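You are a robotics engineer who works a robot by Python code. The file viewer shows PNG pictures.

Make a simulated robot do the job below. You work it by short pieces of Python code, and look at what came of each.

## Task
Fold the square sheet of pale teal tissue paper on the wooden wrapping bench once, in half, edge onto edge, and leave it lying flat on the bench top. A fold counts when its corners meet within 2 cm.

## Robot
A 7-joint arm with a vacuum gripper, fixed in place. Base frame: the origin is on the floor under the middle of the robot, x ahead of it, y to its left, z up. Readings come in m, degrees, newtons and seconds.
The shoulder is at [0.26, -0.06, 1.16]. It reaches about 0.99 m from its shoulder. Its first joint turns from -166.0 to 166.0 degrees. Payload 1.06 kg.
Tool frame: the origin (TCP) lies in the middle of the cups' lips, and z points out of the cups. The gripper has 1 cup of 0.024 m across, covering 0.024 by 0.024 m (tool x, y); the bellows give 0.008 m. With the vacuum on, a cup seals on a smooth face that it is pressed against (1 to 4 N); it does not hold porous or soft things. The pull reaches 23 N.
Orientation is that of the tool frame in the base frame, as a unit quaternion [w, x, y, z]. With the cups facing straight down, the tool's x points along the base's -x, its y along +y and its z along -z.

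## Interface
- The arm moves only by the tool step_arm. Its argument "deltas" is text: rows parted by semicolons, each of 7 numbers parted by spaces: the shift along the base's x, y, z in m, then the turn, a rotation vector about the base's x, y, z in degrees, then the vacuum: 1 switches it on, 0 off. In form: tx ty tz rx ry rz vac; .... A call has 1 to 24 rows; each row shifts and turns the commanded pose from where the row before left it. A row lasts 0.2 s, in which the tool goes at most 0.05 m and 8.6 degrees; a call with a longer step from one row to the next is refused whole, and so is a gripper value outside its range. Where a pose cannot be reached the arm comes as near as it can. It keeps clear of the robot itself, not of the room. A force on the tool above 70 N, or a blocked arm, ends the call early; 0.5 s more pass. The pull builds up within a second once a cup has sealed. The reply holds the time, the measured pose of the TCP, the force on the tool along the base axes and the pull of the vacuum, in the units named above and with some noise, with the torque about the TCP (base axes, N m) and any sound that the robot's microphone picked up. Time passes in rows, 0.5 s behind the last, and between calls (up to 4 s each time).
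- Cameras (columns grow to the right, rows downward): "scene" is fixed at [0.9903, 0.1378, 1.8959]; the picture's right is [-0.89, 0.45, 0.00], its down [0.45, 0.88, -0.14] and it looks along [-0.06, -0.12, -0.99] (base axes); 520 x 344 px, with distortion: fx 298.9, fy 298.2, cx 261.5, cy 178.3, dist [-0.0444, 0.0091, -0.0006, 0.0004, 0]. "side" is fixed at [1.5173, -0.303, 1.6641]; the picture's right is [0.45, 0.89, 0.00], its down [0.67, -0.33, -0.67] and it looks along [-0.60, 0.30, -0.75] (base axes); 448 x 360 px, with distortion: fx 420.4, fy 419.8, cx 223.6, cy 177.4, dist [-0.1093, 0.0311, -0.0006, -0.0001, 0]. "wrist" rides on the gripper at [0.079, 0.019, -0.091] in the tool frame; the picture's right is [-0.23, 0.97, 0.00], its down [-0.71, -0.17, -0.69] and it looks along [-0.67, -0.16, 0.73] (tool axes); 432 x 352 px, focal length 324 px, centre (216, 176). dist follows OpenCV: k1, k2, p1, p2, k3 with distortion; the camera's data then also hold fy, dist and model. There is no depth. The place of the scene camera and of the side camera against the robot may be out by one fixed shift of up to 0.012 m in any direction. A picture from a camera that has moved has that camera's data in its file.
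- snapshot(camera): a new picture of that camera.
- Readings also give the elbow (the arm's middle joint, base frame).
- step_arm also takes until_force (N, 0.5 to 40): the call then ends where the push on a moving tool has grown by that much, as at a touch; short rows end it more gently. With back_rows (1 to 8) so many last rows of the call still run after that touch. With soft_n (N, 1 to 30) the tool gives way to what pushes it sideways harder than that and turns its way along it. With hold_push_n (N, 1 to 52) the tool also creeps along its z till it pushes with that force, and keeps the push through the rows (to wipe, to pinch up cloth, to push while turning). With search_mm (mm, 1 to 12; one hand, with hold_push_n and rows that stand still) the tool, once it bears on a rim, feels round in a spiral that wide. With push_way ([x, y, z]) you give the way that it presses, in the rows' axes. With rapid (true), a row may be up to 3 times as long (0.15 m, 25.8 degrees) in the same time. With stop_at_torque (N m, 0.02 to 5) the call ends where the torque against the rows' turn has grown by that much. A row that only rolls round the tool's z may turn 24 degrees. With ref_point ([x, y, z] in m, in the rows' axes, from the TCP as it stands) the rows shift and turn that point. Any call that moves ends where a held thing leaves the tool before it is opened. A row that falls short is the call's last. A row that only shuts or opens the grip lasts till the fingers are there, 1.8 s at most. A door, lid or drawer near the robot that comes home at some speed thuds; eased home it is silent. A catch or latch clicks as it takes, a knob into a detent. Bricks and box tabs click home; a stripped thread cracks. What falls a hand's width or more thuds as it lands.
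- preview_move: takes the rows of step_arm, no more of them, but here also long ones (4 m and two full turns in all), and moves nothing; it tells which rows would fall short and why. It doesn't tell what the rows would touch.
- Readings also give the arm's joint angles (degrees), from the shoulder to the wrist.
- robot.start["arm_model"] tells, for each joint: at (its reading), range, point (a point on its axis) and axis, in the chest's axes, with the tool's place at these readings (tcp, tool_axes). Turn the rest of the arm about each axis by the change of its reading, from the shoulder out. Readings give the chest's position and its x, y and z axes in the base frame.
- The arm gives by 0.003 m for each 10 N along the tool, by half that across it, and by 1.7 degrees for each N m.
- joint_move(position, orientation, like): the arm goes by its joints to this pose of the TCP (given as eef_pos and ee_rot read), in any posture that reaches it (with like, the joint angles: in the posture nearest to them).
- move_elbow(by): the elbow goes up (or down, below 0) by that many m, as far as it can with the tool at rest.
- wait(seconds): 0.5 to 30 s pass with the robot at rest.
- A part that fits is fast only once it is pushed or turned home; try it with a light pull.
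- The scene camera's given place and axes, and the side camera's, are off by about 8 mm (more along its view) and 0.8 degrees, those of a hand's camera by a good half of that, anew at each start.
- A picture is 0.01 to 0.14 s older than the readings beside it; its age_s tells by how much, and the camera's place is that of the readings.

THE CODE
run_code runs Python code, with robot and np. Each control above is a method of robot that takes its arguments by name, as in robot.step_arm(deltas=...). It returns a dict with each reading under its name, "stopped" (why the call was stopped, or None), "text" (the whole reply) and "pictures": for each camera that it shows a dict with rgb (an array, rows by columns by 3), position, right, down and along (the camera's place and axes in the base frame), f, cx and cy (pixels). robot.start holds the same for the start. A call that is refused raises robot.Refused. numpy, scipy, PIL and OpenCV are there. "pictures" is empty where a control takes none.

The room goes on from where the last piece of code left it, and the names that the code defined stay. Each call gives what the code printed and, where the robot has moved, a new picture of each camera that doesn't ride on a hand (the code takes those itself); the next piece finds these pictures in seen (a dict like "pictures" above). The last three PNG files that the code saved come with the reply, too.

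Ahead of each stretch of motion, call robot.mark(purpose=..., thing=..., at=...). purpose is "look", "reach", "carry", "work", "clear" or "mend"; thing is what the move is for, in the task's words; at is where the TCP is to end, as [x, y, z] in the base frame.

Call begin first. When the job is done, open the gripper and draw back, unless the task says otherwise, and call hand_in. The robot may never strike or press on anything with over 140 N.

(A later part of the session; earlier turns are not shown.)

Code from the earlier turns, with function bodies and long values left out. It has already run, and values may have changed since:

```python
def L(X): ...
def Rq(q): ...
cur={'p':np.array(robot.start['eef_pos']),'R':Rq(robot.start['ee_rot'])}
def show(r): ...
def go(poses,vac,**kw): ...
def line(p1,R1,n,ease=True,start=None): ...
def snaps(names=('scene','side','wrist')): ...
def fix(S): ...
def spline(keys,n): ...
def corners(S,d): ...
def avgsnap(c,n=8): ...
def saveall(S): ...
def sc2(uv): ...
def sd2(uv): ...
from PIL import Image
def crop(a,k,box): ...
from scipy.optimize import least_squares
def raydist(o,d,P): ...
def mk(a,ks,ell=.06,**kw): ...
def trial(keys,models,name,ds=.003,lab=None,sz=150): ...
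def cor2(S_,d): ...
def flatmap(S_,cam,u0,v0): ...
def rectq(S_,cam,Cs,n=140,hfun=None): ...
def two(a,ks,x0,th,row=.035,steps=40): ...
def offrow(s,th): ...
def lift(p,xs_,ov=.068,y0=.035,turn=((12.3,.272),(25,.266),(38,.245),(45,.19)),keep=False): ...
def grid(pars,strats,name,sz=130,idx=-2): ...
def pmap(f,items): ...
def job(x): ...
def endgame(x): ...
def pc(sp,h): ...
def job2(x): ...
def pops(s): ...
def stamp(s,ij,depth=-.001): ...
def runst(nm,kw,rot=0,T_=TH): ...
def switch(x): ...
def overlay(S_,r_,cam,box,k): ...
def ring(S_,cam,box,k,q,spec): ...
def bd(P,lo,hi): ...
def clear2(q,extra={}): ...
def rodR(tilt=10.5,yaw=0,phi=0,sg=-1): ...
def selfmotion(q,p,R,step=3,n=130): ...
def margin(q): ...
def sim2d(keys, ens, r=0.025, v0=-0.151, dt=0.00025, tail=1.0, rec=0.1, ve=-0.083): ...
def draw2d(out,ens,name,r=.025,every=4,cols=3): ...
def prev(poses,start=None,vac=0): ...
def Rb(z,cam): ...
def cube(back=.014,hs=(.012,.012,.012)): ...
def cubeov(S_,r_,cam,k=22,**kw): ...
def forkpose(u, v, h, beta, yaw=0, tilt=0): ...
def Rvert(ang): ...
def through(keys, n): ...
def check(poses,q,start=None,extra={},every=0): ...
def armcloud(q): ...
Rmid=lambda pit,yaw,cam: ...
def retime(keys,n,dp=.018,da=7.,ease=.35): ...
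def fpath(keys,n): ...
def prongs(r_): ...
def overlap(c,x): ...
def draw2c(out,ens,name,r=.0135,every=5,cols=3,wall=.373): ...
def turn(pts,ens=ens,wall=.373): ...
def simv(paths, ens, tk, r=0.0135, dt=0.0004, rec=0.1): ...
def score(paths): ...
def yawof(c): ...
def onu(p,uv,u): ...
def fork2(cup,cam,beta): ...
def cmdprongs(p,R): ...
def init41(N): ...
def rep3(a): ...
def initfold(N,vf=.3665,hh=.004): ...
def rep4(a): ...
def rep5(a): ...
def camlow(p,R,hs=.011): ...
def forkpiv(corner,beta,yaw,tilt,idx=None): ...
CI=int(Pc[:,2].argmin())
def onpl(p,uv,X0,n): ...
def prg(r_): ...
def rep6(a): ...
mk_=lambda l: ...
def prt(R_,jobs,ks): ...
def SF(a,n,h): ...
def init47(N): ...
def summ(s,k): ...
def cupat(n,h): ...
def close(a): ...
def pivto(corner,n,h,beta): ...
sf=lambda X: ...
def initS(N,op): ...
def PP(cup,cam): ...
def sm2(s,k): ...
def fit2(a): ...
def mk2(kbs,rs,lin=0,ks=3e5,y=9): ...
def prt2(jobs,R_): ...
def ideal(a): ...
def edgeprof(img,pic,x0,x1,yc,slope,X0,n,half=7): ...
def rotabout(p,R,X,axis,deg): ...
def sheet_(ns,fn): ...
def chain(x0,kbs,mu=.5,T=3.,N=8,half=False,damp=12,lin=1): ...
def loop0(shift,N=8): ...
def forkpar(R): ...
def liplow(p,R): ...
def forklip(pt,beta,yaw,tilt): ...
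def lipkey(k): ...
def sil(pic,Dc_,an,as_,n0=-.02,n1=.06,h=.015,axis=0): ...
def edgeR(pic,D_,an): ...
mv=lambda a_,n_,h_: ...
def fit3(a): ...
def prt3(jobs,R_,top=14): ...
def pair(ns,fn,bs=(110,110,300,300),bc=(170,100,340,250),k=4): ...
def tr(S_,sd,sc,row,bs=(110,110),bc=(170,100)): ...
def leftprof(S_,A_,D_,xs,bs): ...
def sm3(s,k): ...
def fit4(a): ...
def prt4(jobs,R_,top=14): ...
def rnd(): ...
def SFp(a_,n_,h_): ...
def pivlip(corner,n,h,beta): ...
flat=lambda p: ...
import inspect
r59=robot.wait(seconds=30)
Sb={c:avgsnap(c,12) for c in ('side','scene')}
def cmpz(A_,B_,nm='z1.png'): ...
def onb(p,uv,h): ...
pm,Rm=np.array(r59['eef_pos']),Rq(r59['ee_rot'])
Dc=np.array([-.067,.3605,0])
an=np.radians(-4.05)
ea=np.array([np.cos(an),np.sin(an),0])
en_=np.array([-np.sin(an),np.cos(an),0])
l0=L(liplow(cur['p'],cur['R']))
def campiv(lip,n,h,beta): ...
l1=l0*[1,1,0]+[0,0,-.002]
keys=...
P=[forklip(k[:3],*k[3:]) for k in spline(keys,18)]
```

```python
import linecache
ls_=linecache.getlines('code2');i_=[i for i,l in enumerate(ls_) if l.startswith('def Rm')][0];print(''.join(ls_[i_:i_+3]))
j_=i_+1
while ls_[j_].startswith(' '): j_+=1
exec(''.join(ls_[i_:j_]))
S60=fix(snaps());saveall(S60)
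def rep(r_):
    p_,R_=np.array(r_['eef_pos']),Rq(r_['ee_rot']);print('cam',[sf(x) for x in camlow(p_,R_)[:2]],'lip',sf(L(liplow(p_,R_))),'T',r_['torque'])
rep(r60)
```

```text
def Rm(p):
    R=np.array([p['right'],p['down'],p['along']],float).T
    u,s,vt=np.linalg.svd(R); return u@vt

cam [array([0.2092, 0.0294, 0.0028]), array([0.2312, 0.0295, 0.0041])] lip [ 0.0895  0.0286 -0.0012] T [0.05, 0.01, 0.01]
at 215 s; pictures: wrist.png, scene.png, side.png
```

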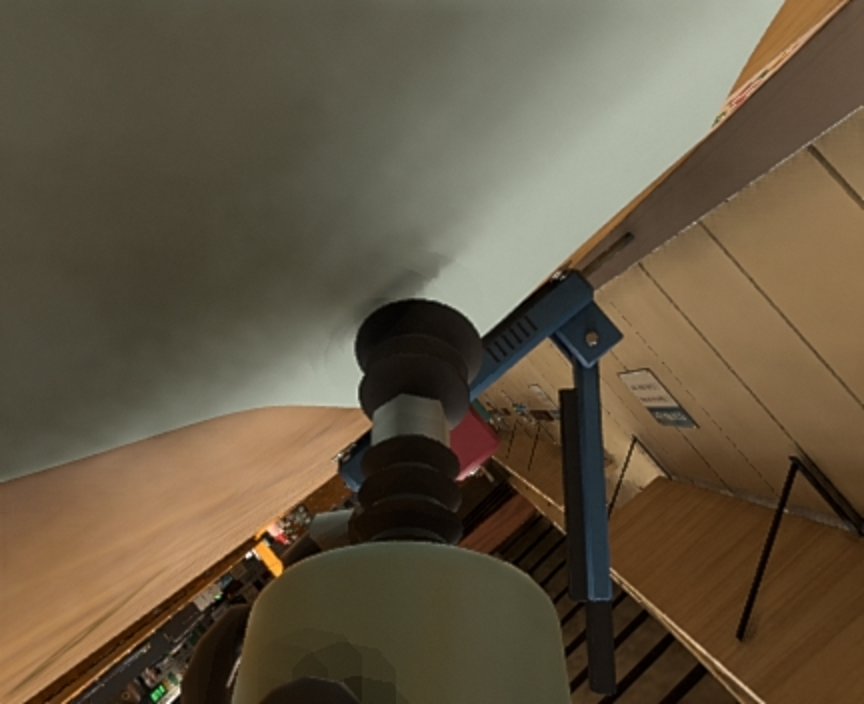

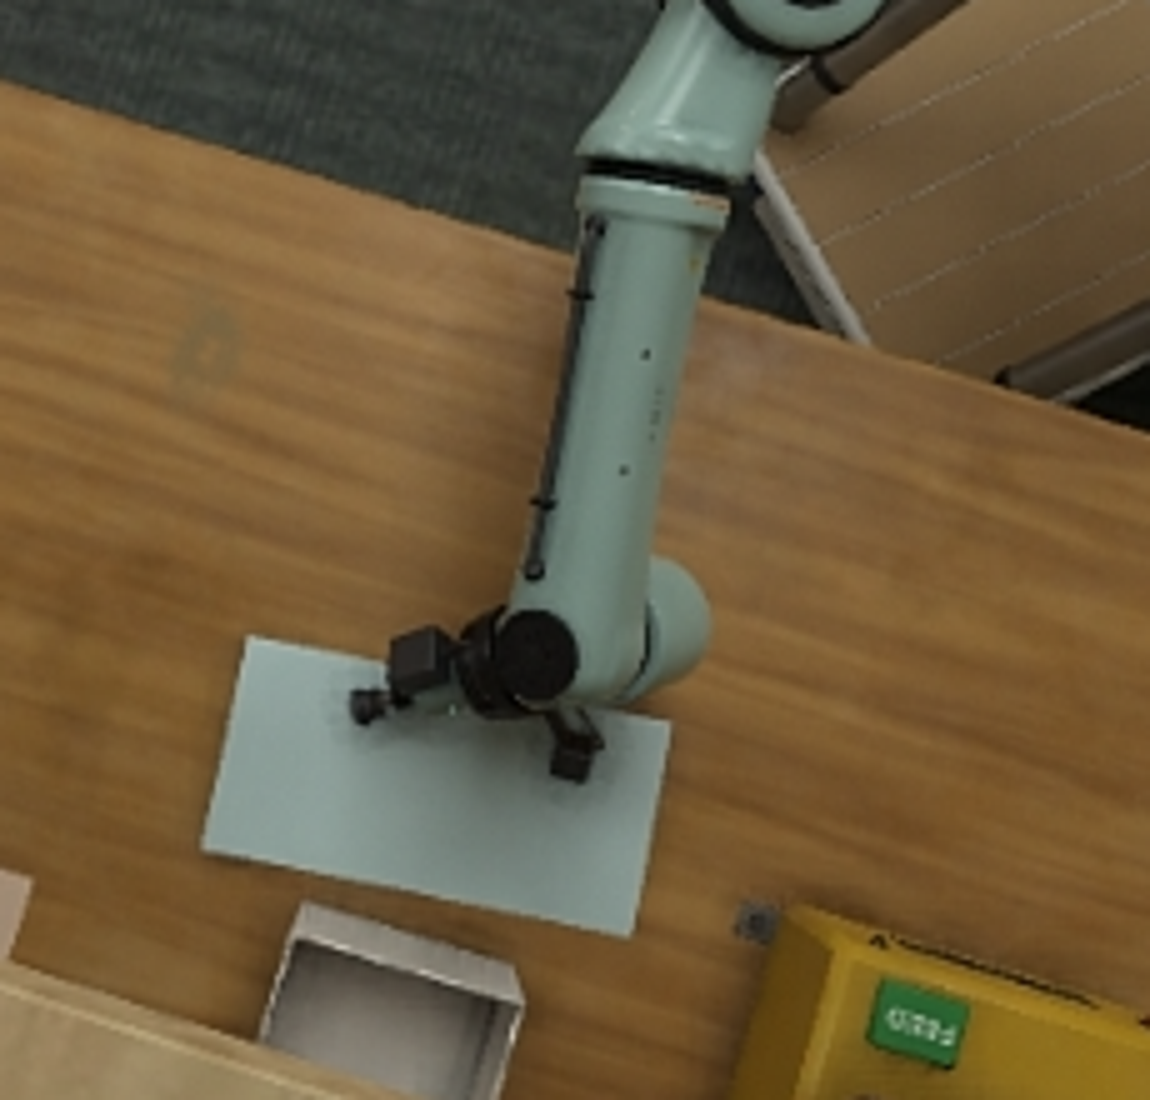

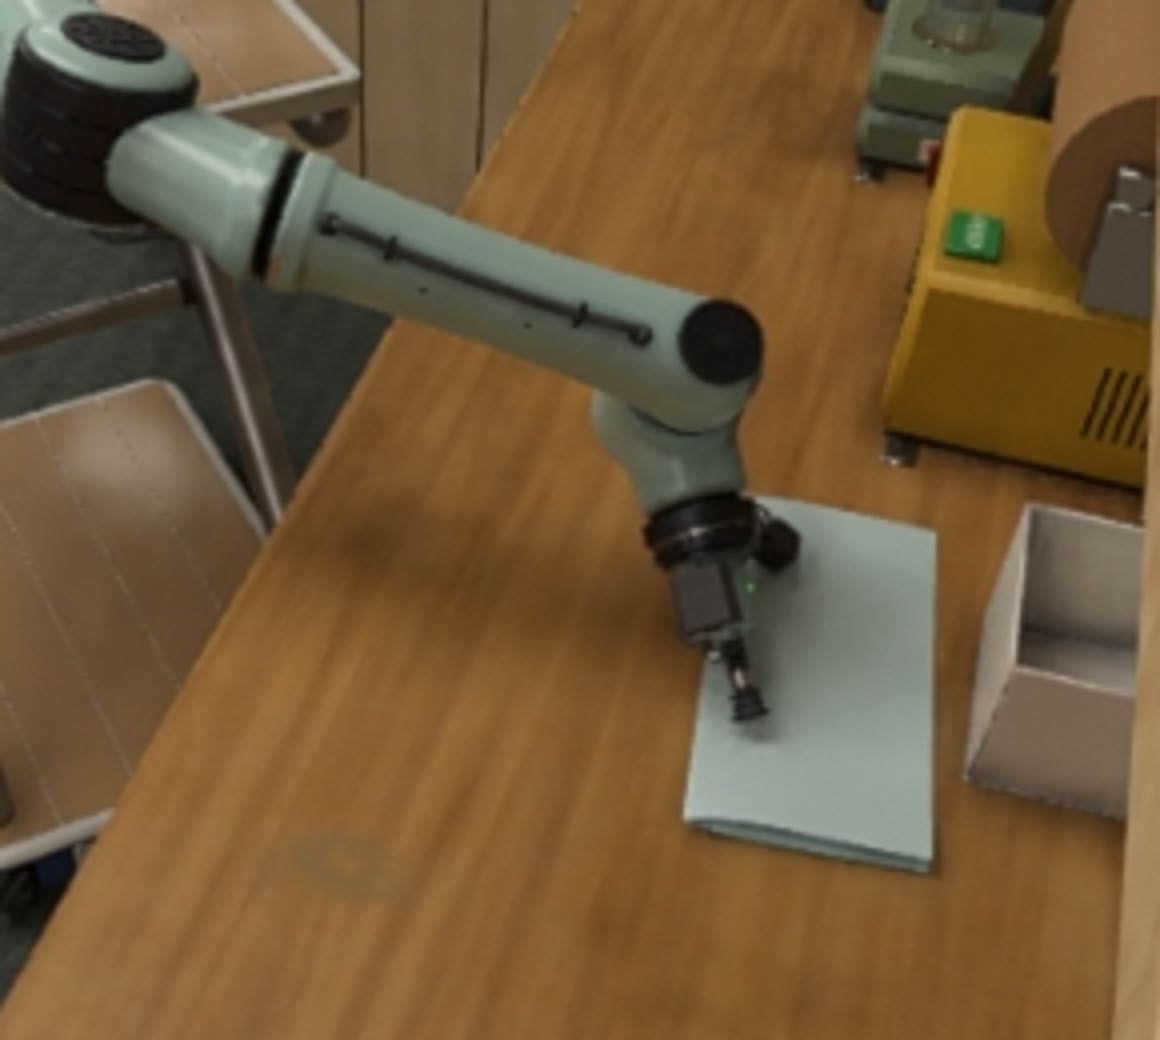

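```python
Sc={c:avgsnap(c,12) for c in ('side','scene')}
def zz(S_,c,a,b,k):
    f=sd2 if c=='side' else sc2;a=f(a);b=f(b);return np.array(crop(S_[c]['rgb'],k,(int(a[0]),int(a[1]),int(b[0]),int(b[1]))))
Image.fromarray(np.vstack([zz(s_,'side',(640,780),(980,900),13) for s_ in (Sb,Sc)])).save('z1.png')
Image.fromarray(np.vstack([zz(s_,'side',(700,460),(980,600),15) for s_ in (Sb,Sc)])).save('z2.png')
cs_=corners(Sc,{'A':((201,849),(933,858)),'B':((632,936),(936,532)),'fL':((247,635),(684,819))})
print(onb(Sc['side'],sd2((929,872)),0.001).round(4),onb(Sc['scene'],sc2((671,721)),0.003).round(4))
```

```text
A [-0.0623  0.3622  0.0119] [0.0001 0.0001]
B [ 0.217   0.3332 -0.0005] [0.0003 0.0003]
fL [-0.0773  0.2247  0.0076] [0.0003 0.0003]
[-0.064  0.363  0.001] [0.2014 0.1944 0.003 ]
at 215 s; pictures: z1.png, z2.png
```

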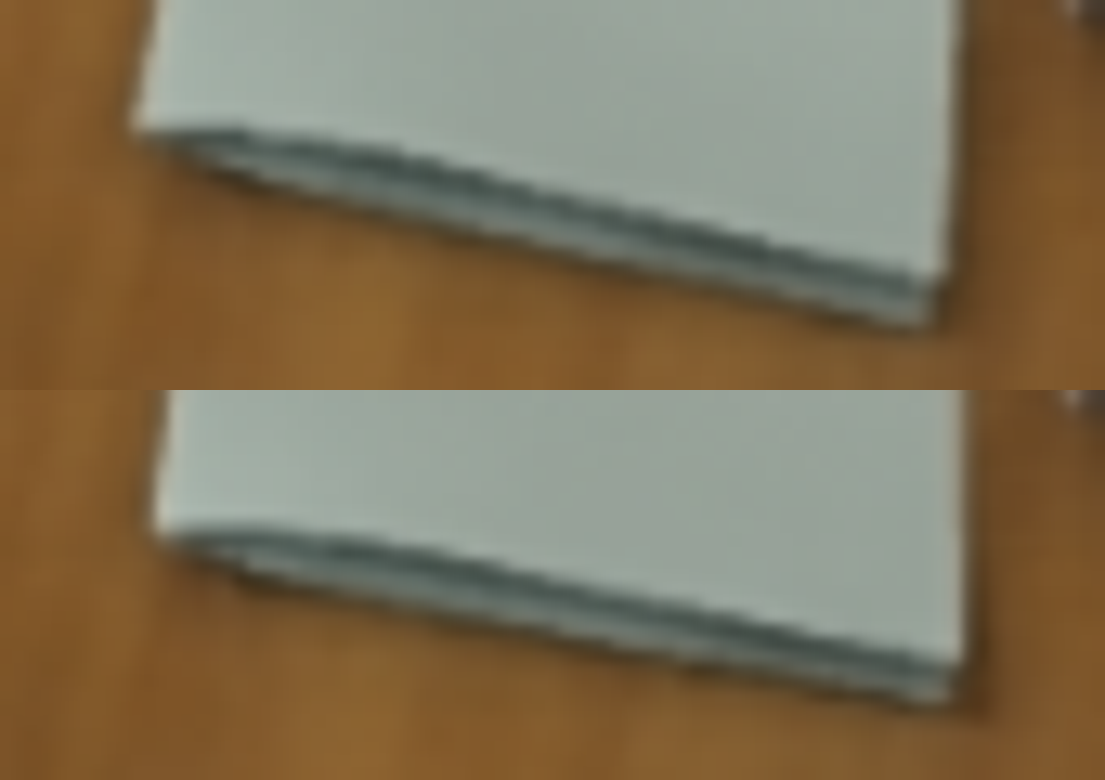

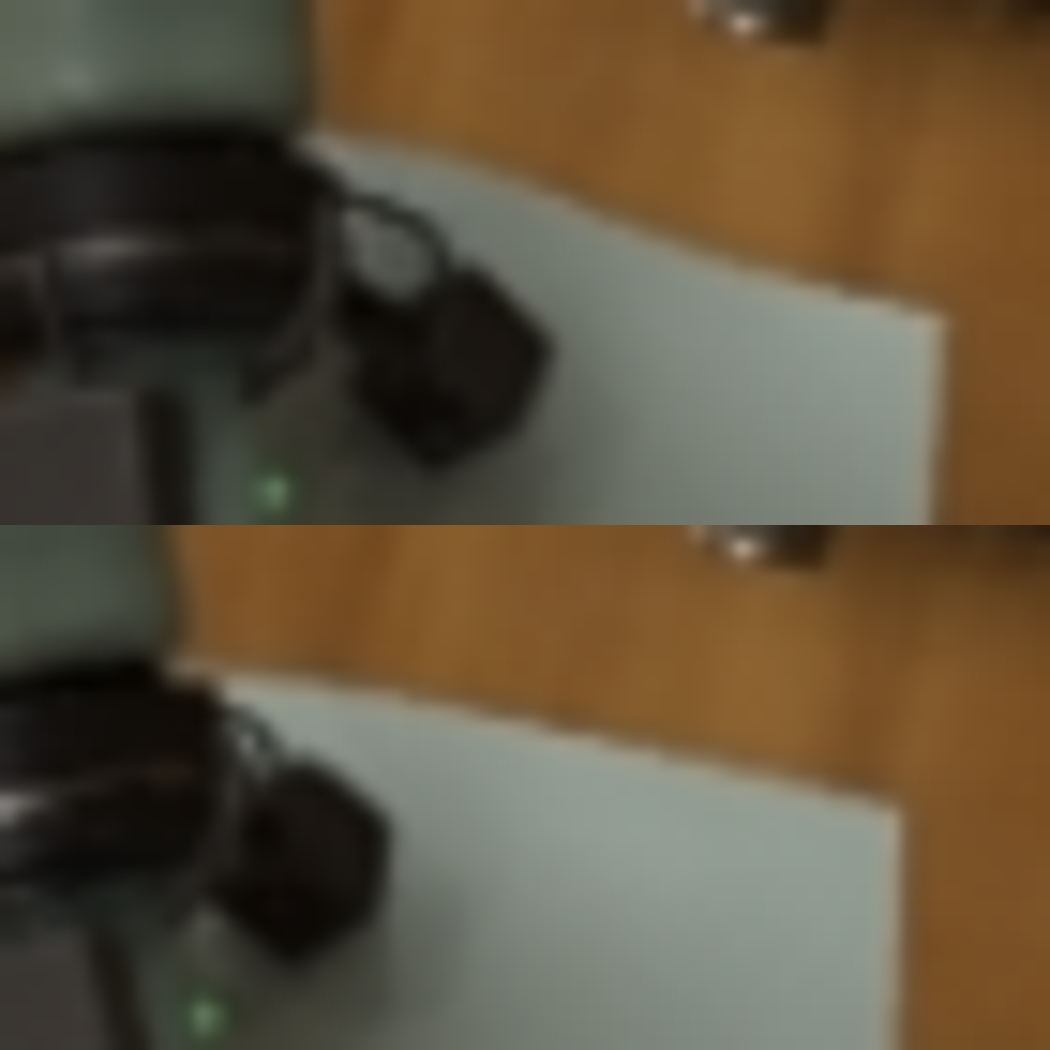

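```python
Dc=np.array([-.0632,.3625,0]);an=np.radians(-6.1);ea=np.array([np.cos(an),np.sin(an),0]);en_=np.array([-np.sin(an),np.cos(an),0]);rep(r60)
b_,y_,t_=forkpar(cur['R']);l1=L(liplow(cur['p'],cur['R']))
P=[forklip(l1,b_,y_,t_+3.3*x) for x in np.linspace(0,1,9)[1:]]
print([sf(x) for x in camlow(*P[-1])])
robot.mark(purpose='work',thing='fold of the tissue paper',at=[float(x) for x in P[-1][0]])
r61=go(P,0);rep(r61);S61=fix(snaps());saveall(S61)
Sd={c:avgsnap(c,10) for c in ('side','scene')}
Image.fromarray(np.vstack([zz(s_,'side',(700,460),(980,600),15) for s_ in (Sc,Sd)])).save('z2.png')
```

```text
cam [array([0.2095, 0.0345, 0.0028]), array([0.2314, 0.0354, 0.0041])] lip [ 0.0899  0.0295 -0.0012] T [0.05, 0.01, 0.01]
[array([0.2077, 0.0344, 0.0096]), array([0.2295, 0.0353, 0.0122]), array([0.2054, 0.0512, 0.0235])]
t 216.6 L [0.0089 0.2471 0.0084] z [-0.637  0.481 -0.603] F [-0.3, 0.0, 1.4] pull 0.0 stop None q [8.2, 87.4, 72.3, 61.5, 46.1, -57.4, -57.2]
cam [array([0.2095, 0.0349, 0.0092]), array([0.2314, 0.0359, 0.0116])] lip [ 0.0901  0.0292 -0.0011] T [0.02, 0.04, 0.0]
at 217 s; pictures: scene, side, scene.png, side.png, z2.png
```

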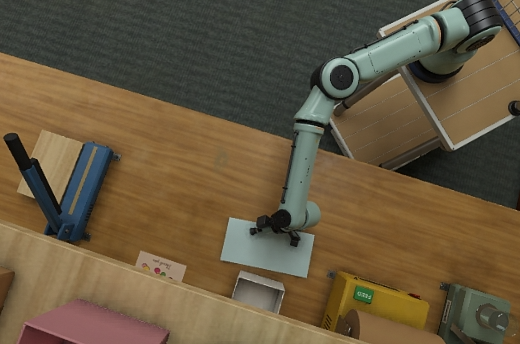

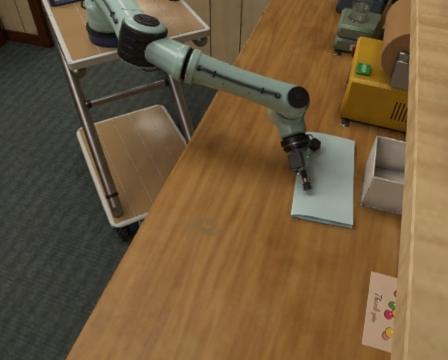

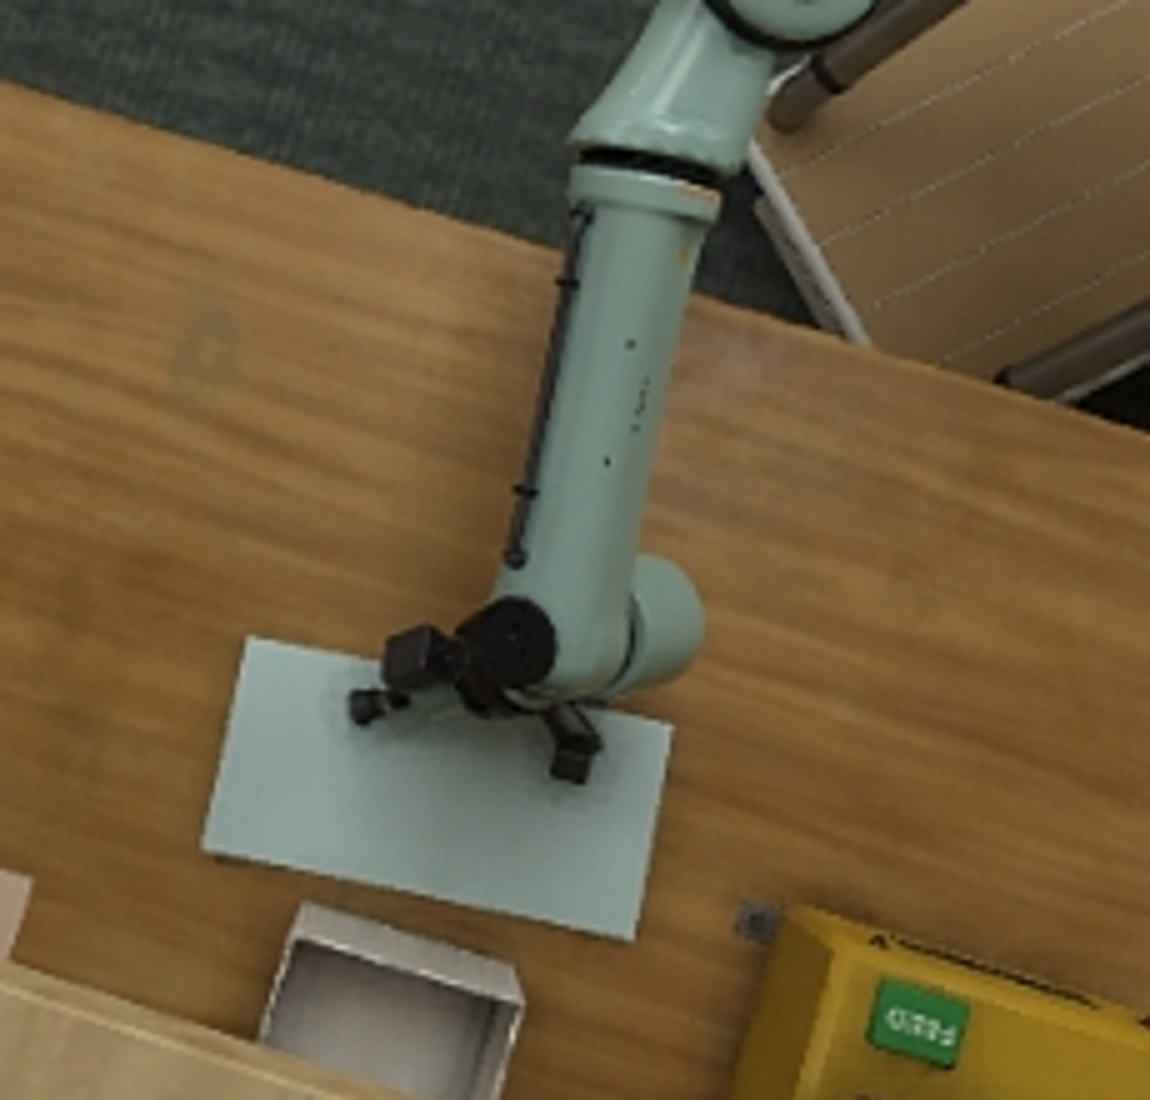

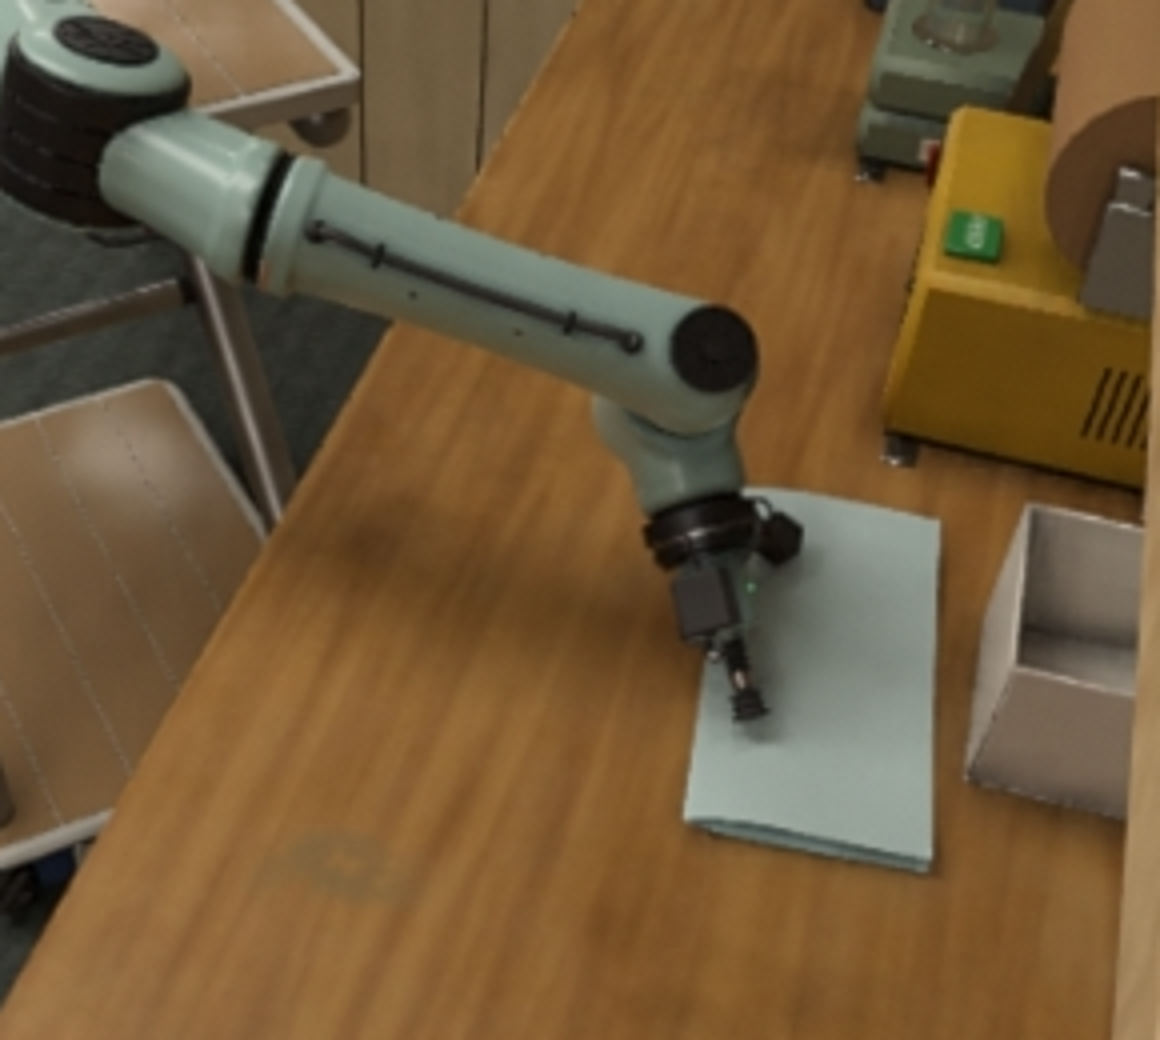

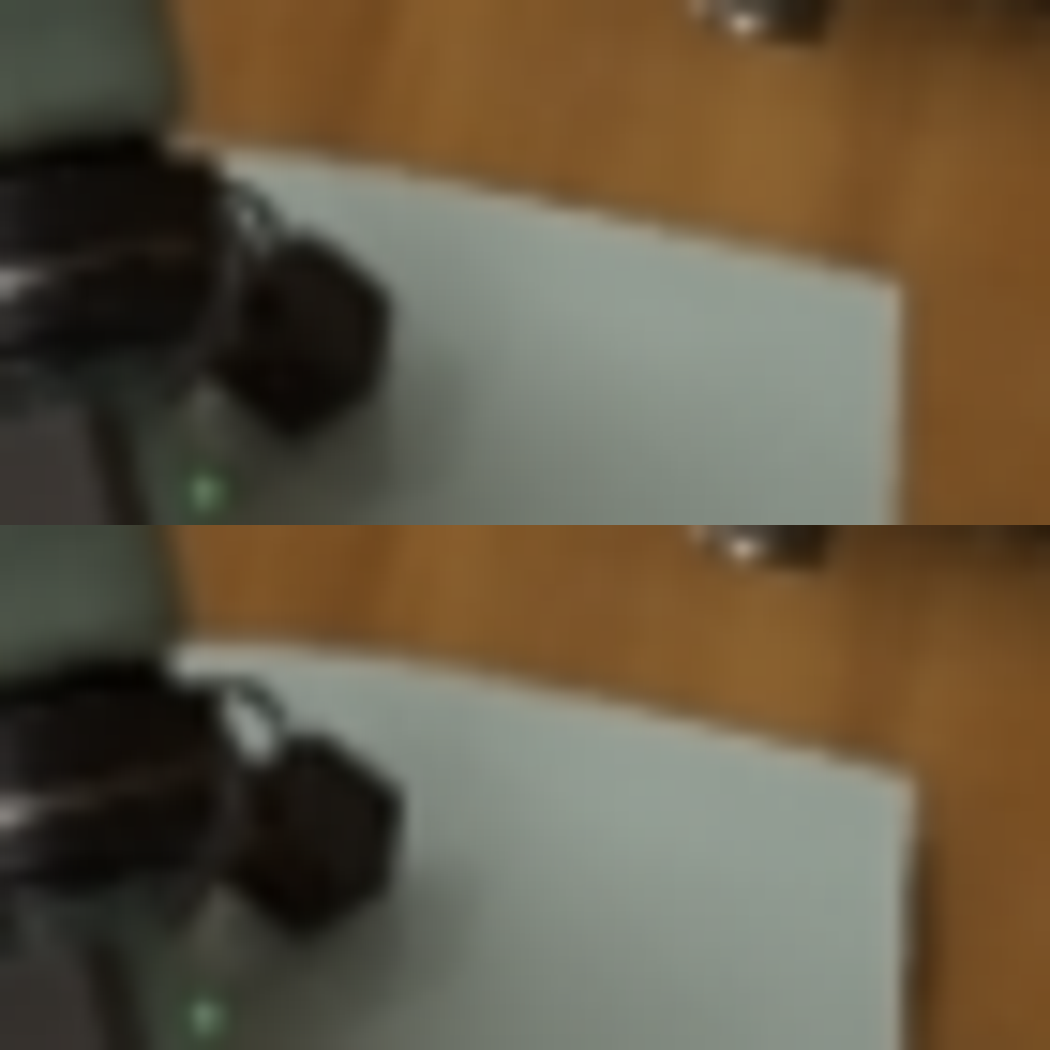

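```python
P=[forklip(l1,b_,y_,t_+x) for x in (2.7,1.8,.9,.2,-.3,-.7,-1.0,-1.15,-1.15,-1.15)]
print([sf(x) for x in camlow(*P[-1])])
robot.mark(purpose='work',thing='fold of the tissue paper',at=[float(x) for x in P[-1][0]])
r62=go(P,0);rep(r62);S62=fix(snaps());saveall(S62)
Se={c:avgsnap(c,10) for c in ('side','scene')}
Image.fromarray(np.vstack([zz(s_,'side',(700,460),(980,600),15) for s_ in (Sc,Se)])).save('z2.png')
Image.fromarray(np.hstack([np.array(crop(s_['wrist']['rgb'],2,(0,0,432,352))) for s_ in (S60,S62)])).save('z1.png')
Image.fromarray(np.vstack([zz(s_,'side',(640,780),(980,900),13) for s_ in (Sc,Se)])).save('z3.png')
```

```text
[array([0.2079, 0.0339, 0.0003]), array([0.2299, 0.0348, 0.0012]), array([0.2067, 0.0507, 0.0143])]
t 219.0 L [0.007  0.2468 0.0093] z [-0.676  0.488 -0.552] F [0.0, -0.1, 2.1] pull 0.1 stop None q [7.6, 86.9, 70.5, 62.9, 41.8, -58.5, -53.9]
cam [array([0.2075, 0.0341, 0.0013]), array([0.2295, 0.035 , 0.0021])] lip [ 0.0879  0.0292 -0.0007] T [0.0, 0.0, 0.0]
at 219 s; pictures: scene, side, z2.png, z1.png, z3.png
```

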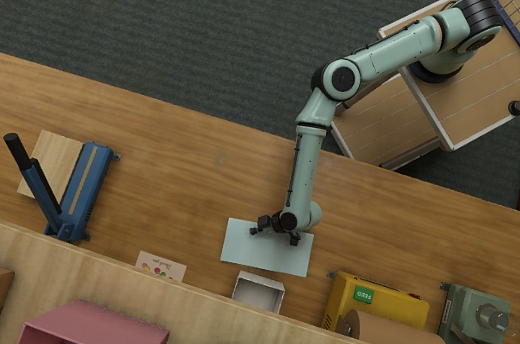

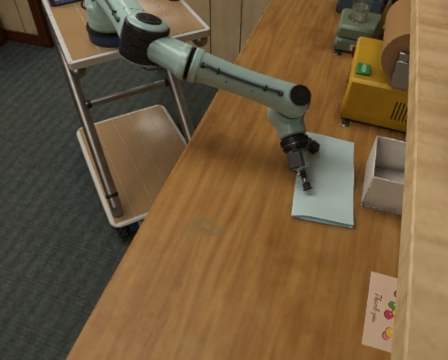

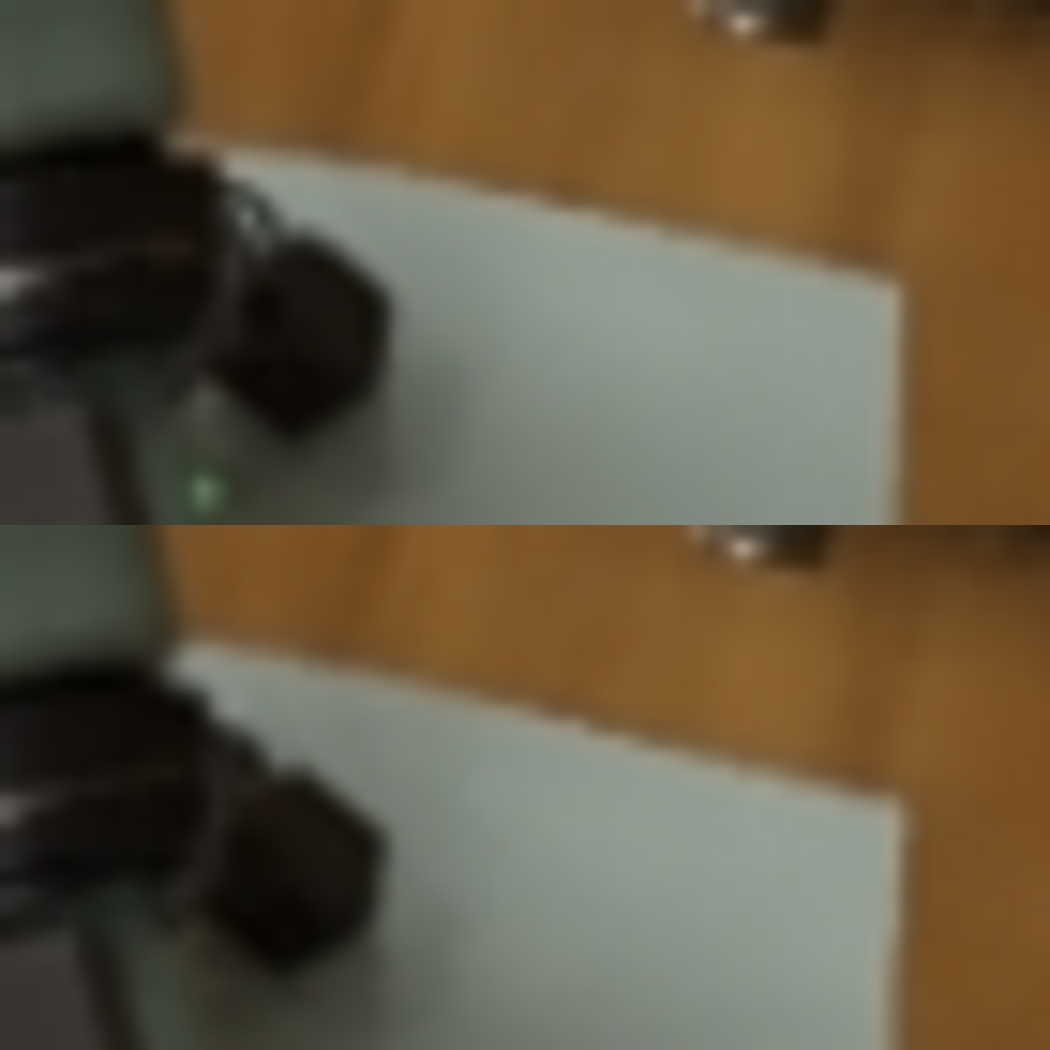

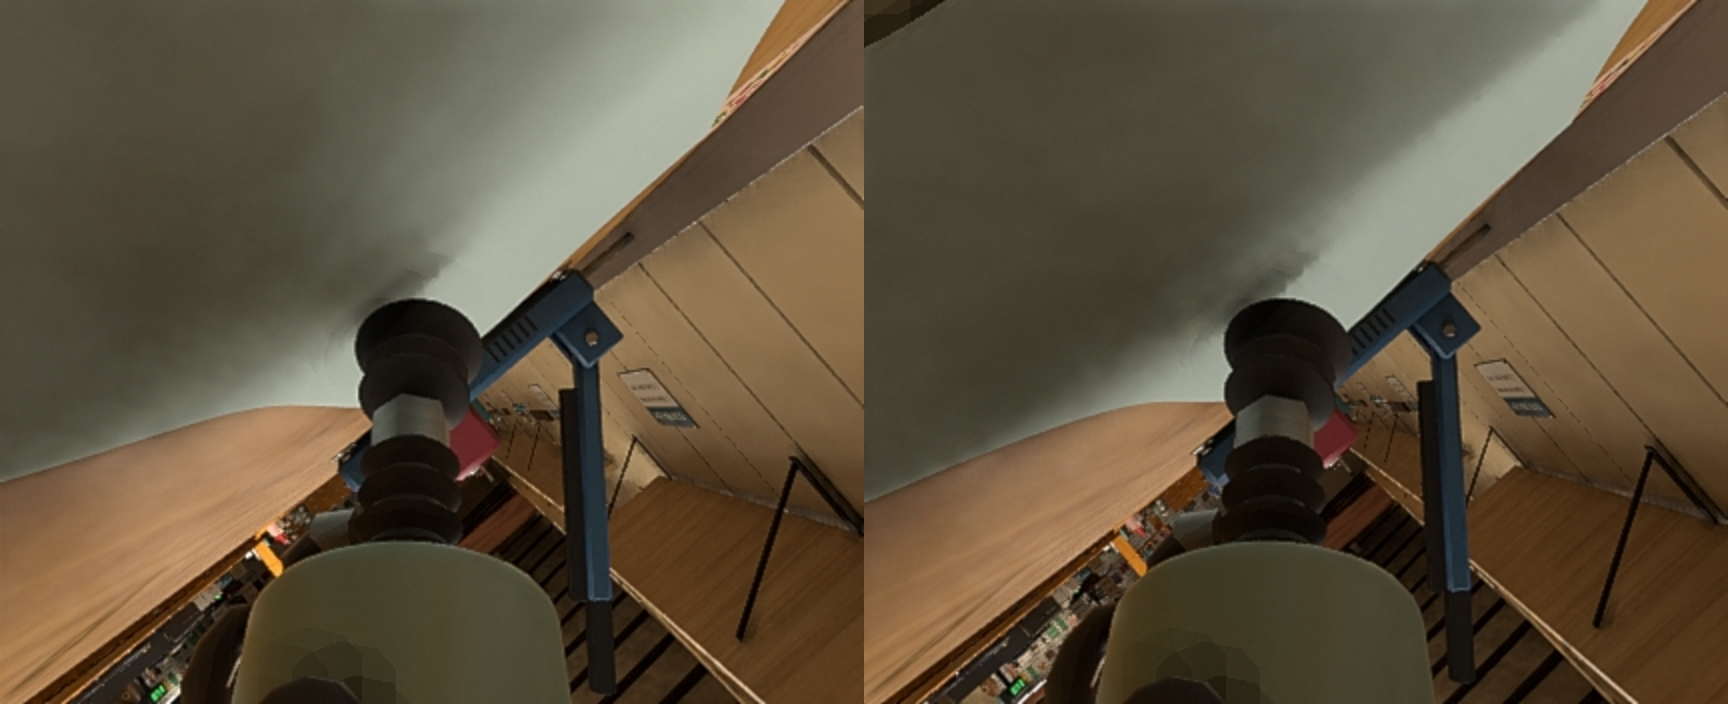

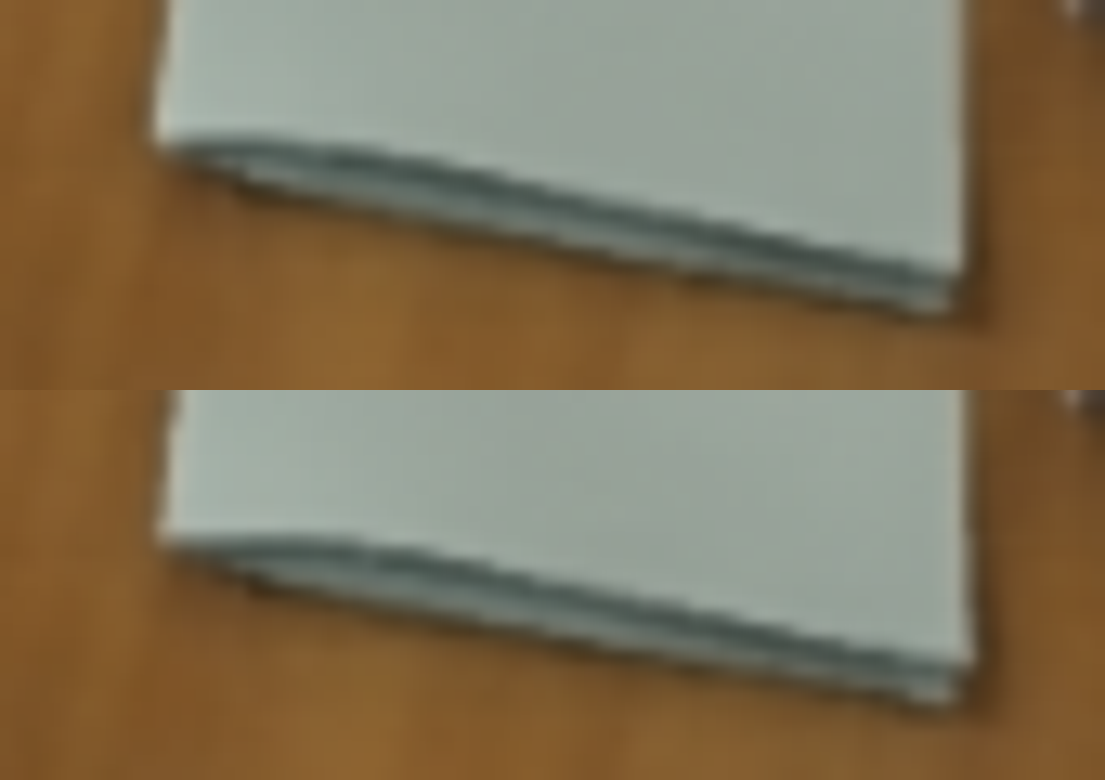

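```python
nC=sf(L(cur['p']+cur['R'].apply(cube(hs=(.011,)*3)[CI])))[1];print(nC,l1)
def lev(hl,hc): k=campiv(l1*[1,1,0]+[0,0,hl],nC,hc,50);return forklip(k[:3],*k[3:])
def looks(tag,prevS):
    S_={c:avgsnap(c,10) for c in ('side','scene')};S_['wrist']=avgsnap('wrist',2)
    Image.fromarray(np.vstack([zz(s_,'side',(640,780),(980,900),12) for s_ in prevS+[S_]])).save('z1.png')
    Image.fromarray(np.vstack([zz(s_,'side',(700,470),(980,570),15) for s_ in prevS+[S_]])).save('z2.png')
    crop(S_['wrist']['rgb'],2,(0,0,432,352)).save('z3.png');return S_
P=line(*lev(.002,.0045),6)
robot.mark(purpose='work',thing='fold of the tissue paper',at=[float(x) for x in P[-1][0]])
r63=go(P,0);rep(r63);S63=looks(63,[Sc,Se])
```

```text
0.0348 [ 0.01283826  0.24273307 -0.002     ]
t 220.5 L [0.0067 0.2472 0.0136] z [-0.682  0.485 -0.547] F [-1.0, -0.6, 0.0] pull 0.1 stop None q [7.3, 86.5, 70.2, 62.9, 42.1, -58.9, -54.3]
cam [array([0.207 , 0.0343, 0.0043]), array([0.229 , 0.0351, 0.0049])] lip [0.0875 0.0295 0.0036] T [0.02, 0.01, 0.0]
at 221 s; pictures: scene, side, z1.png, z2.png, z3.png
```

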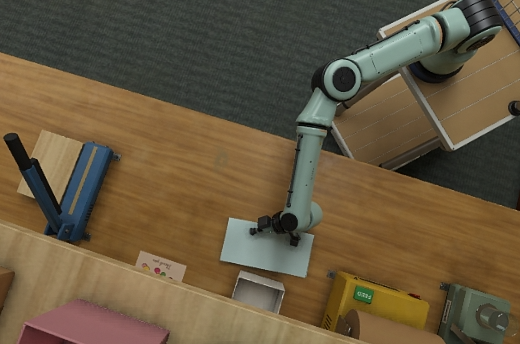

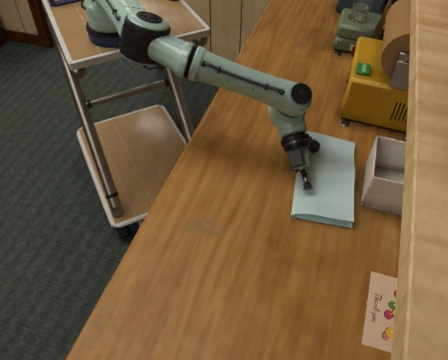

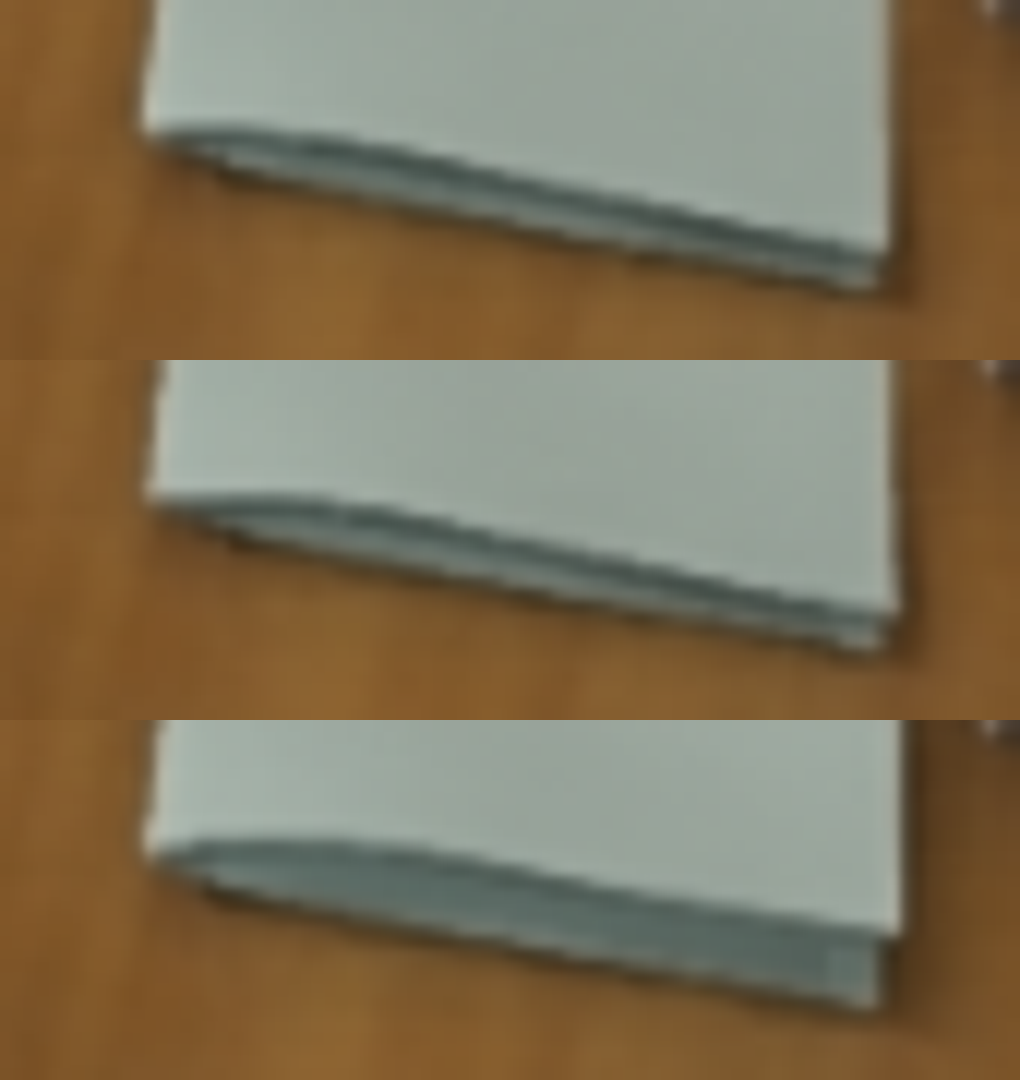

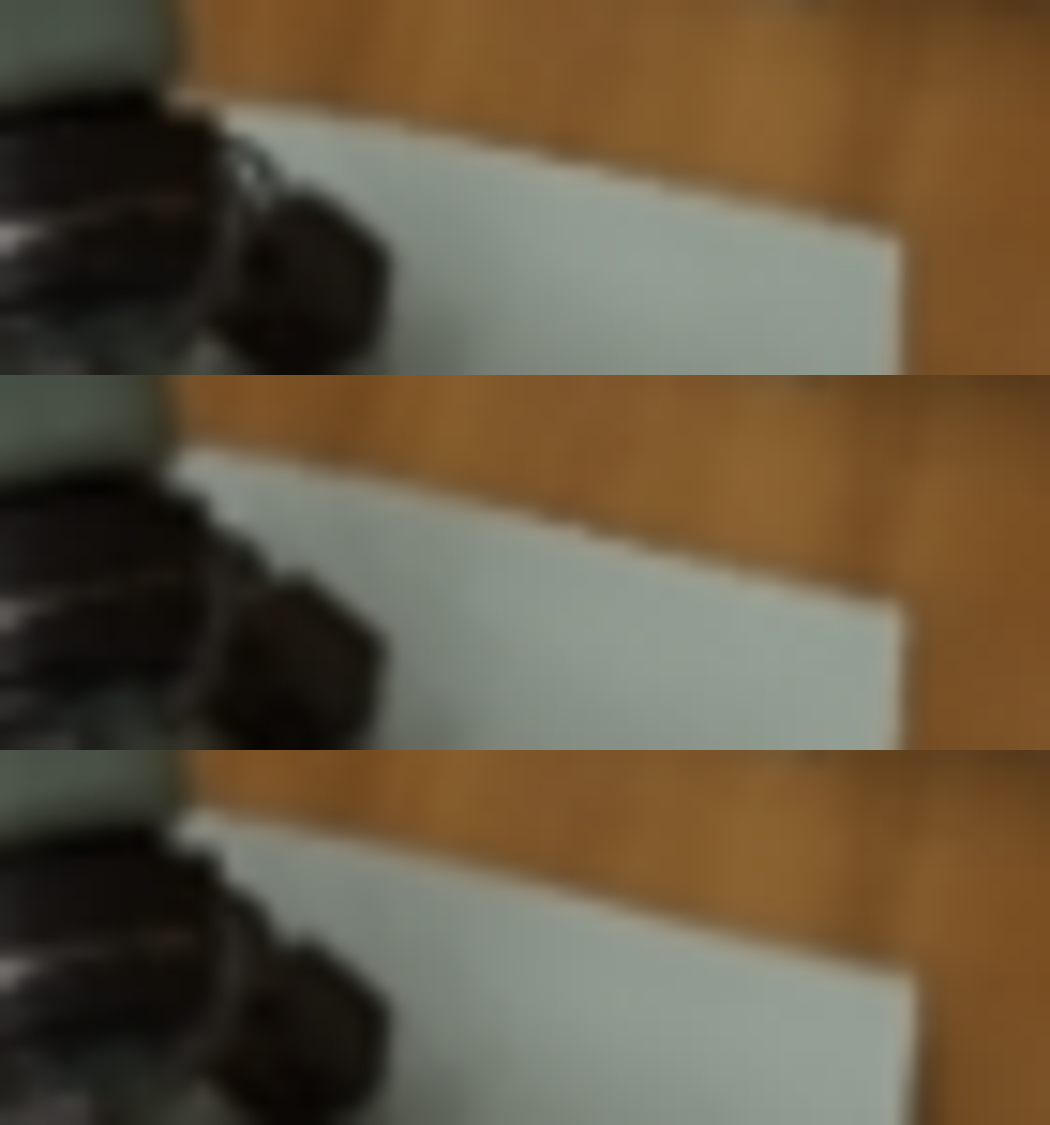

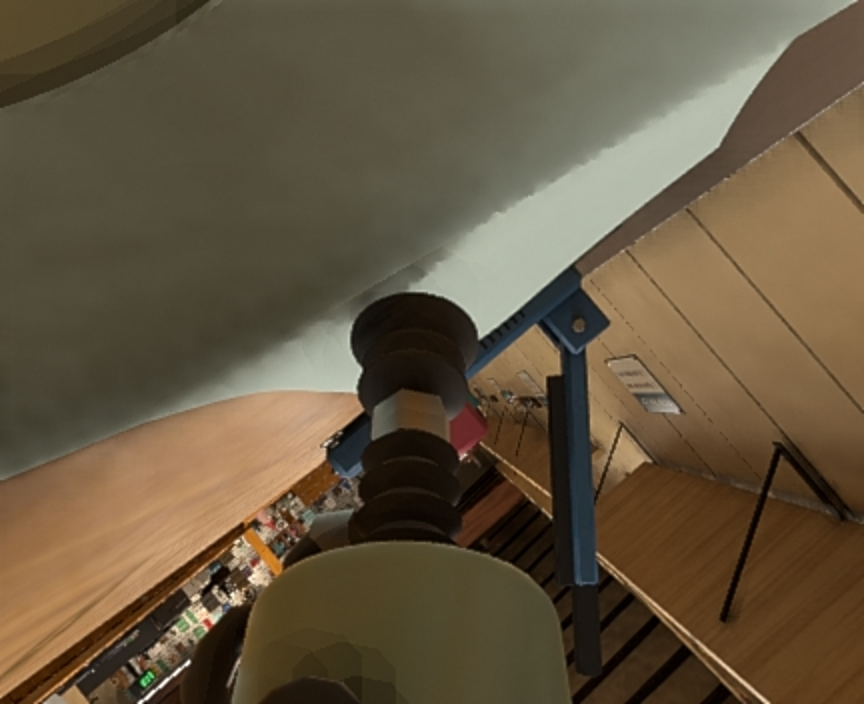

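```python
crop(S63['scene']['rgb'],6,(300,240,520,344)).save('z1.png')
crop(S63['side']['rgb'],6,(300,0,448,160)).save('z2.png')
crop(S63['scene']['rgb'],2,(0,0,520,344)).save('z3.png')
```

```text
at 221 s; pictures: z1.png, z2.png, z3.png
```

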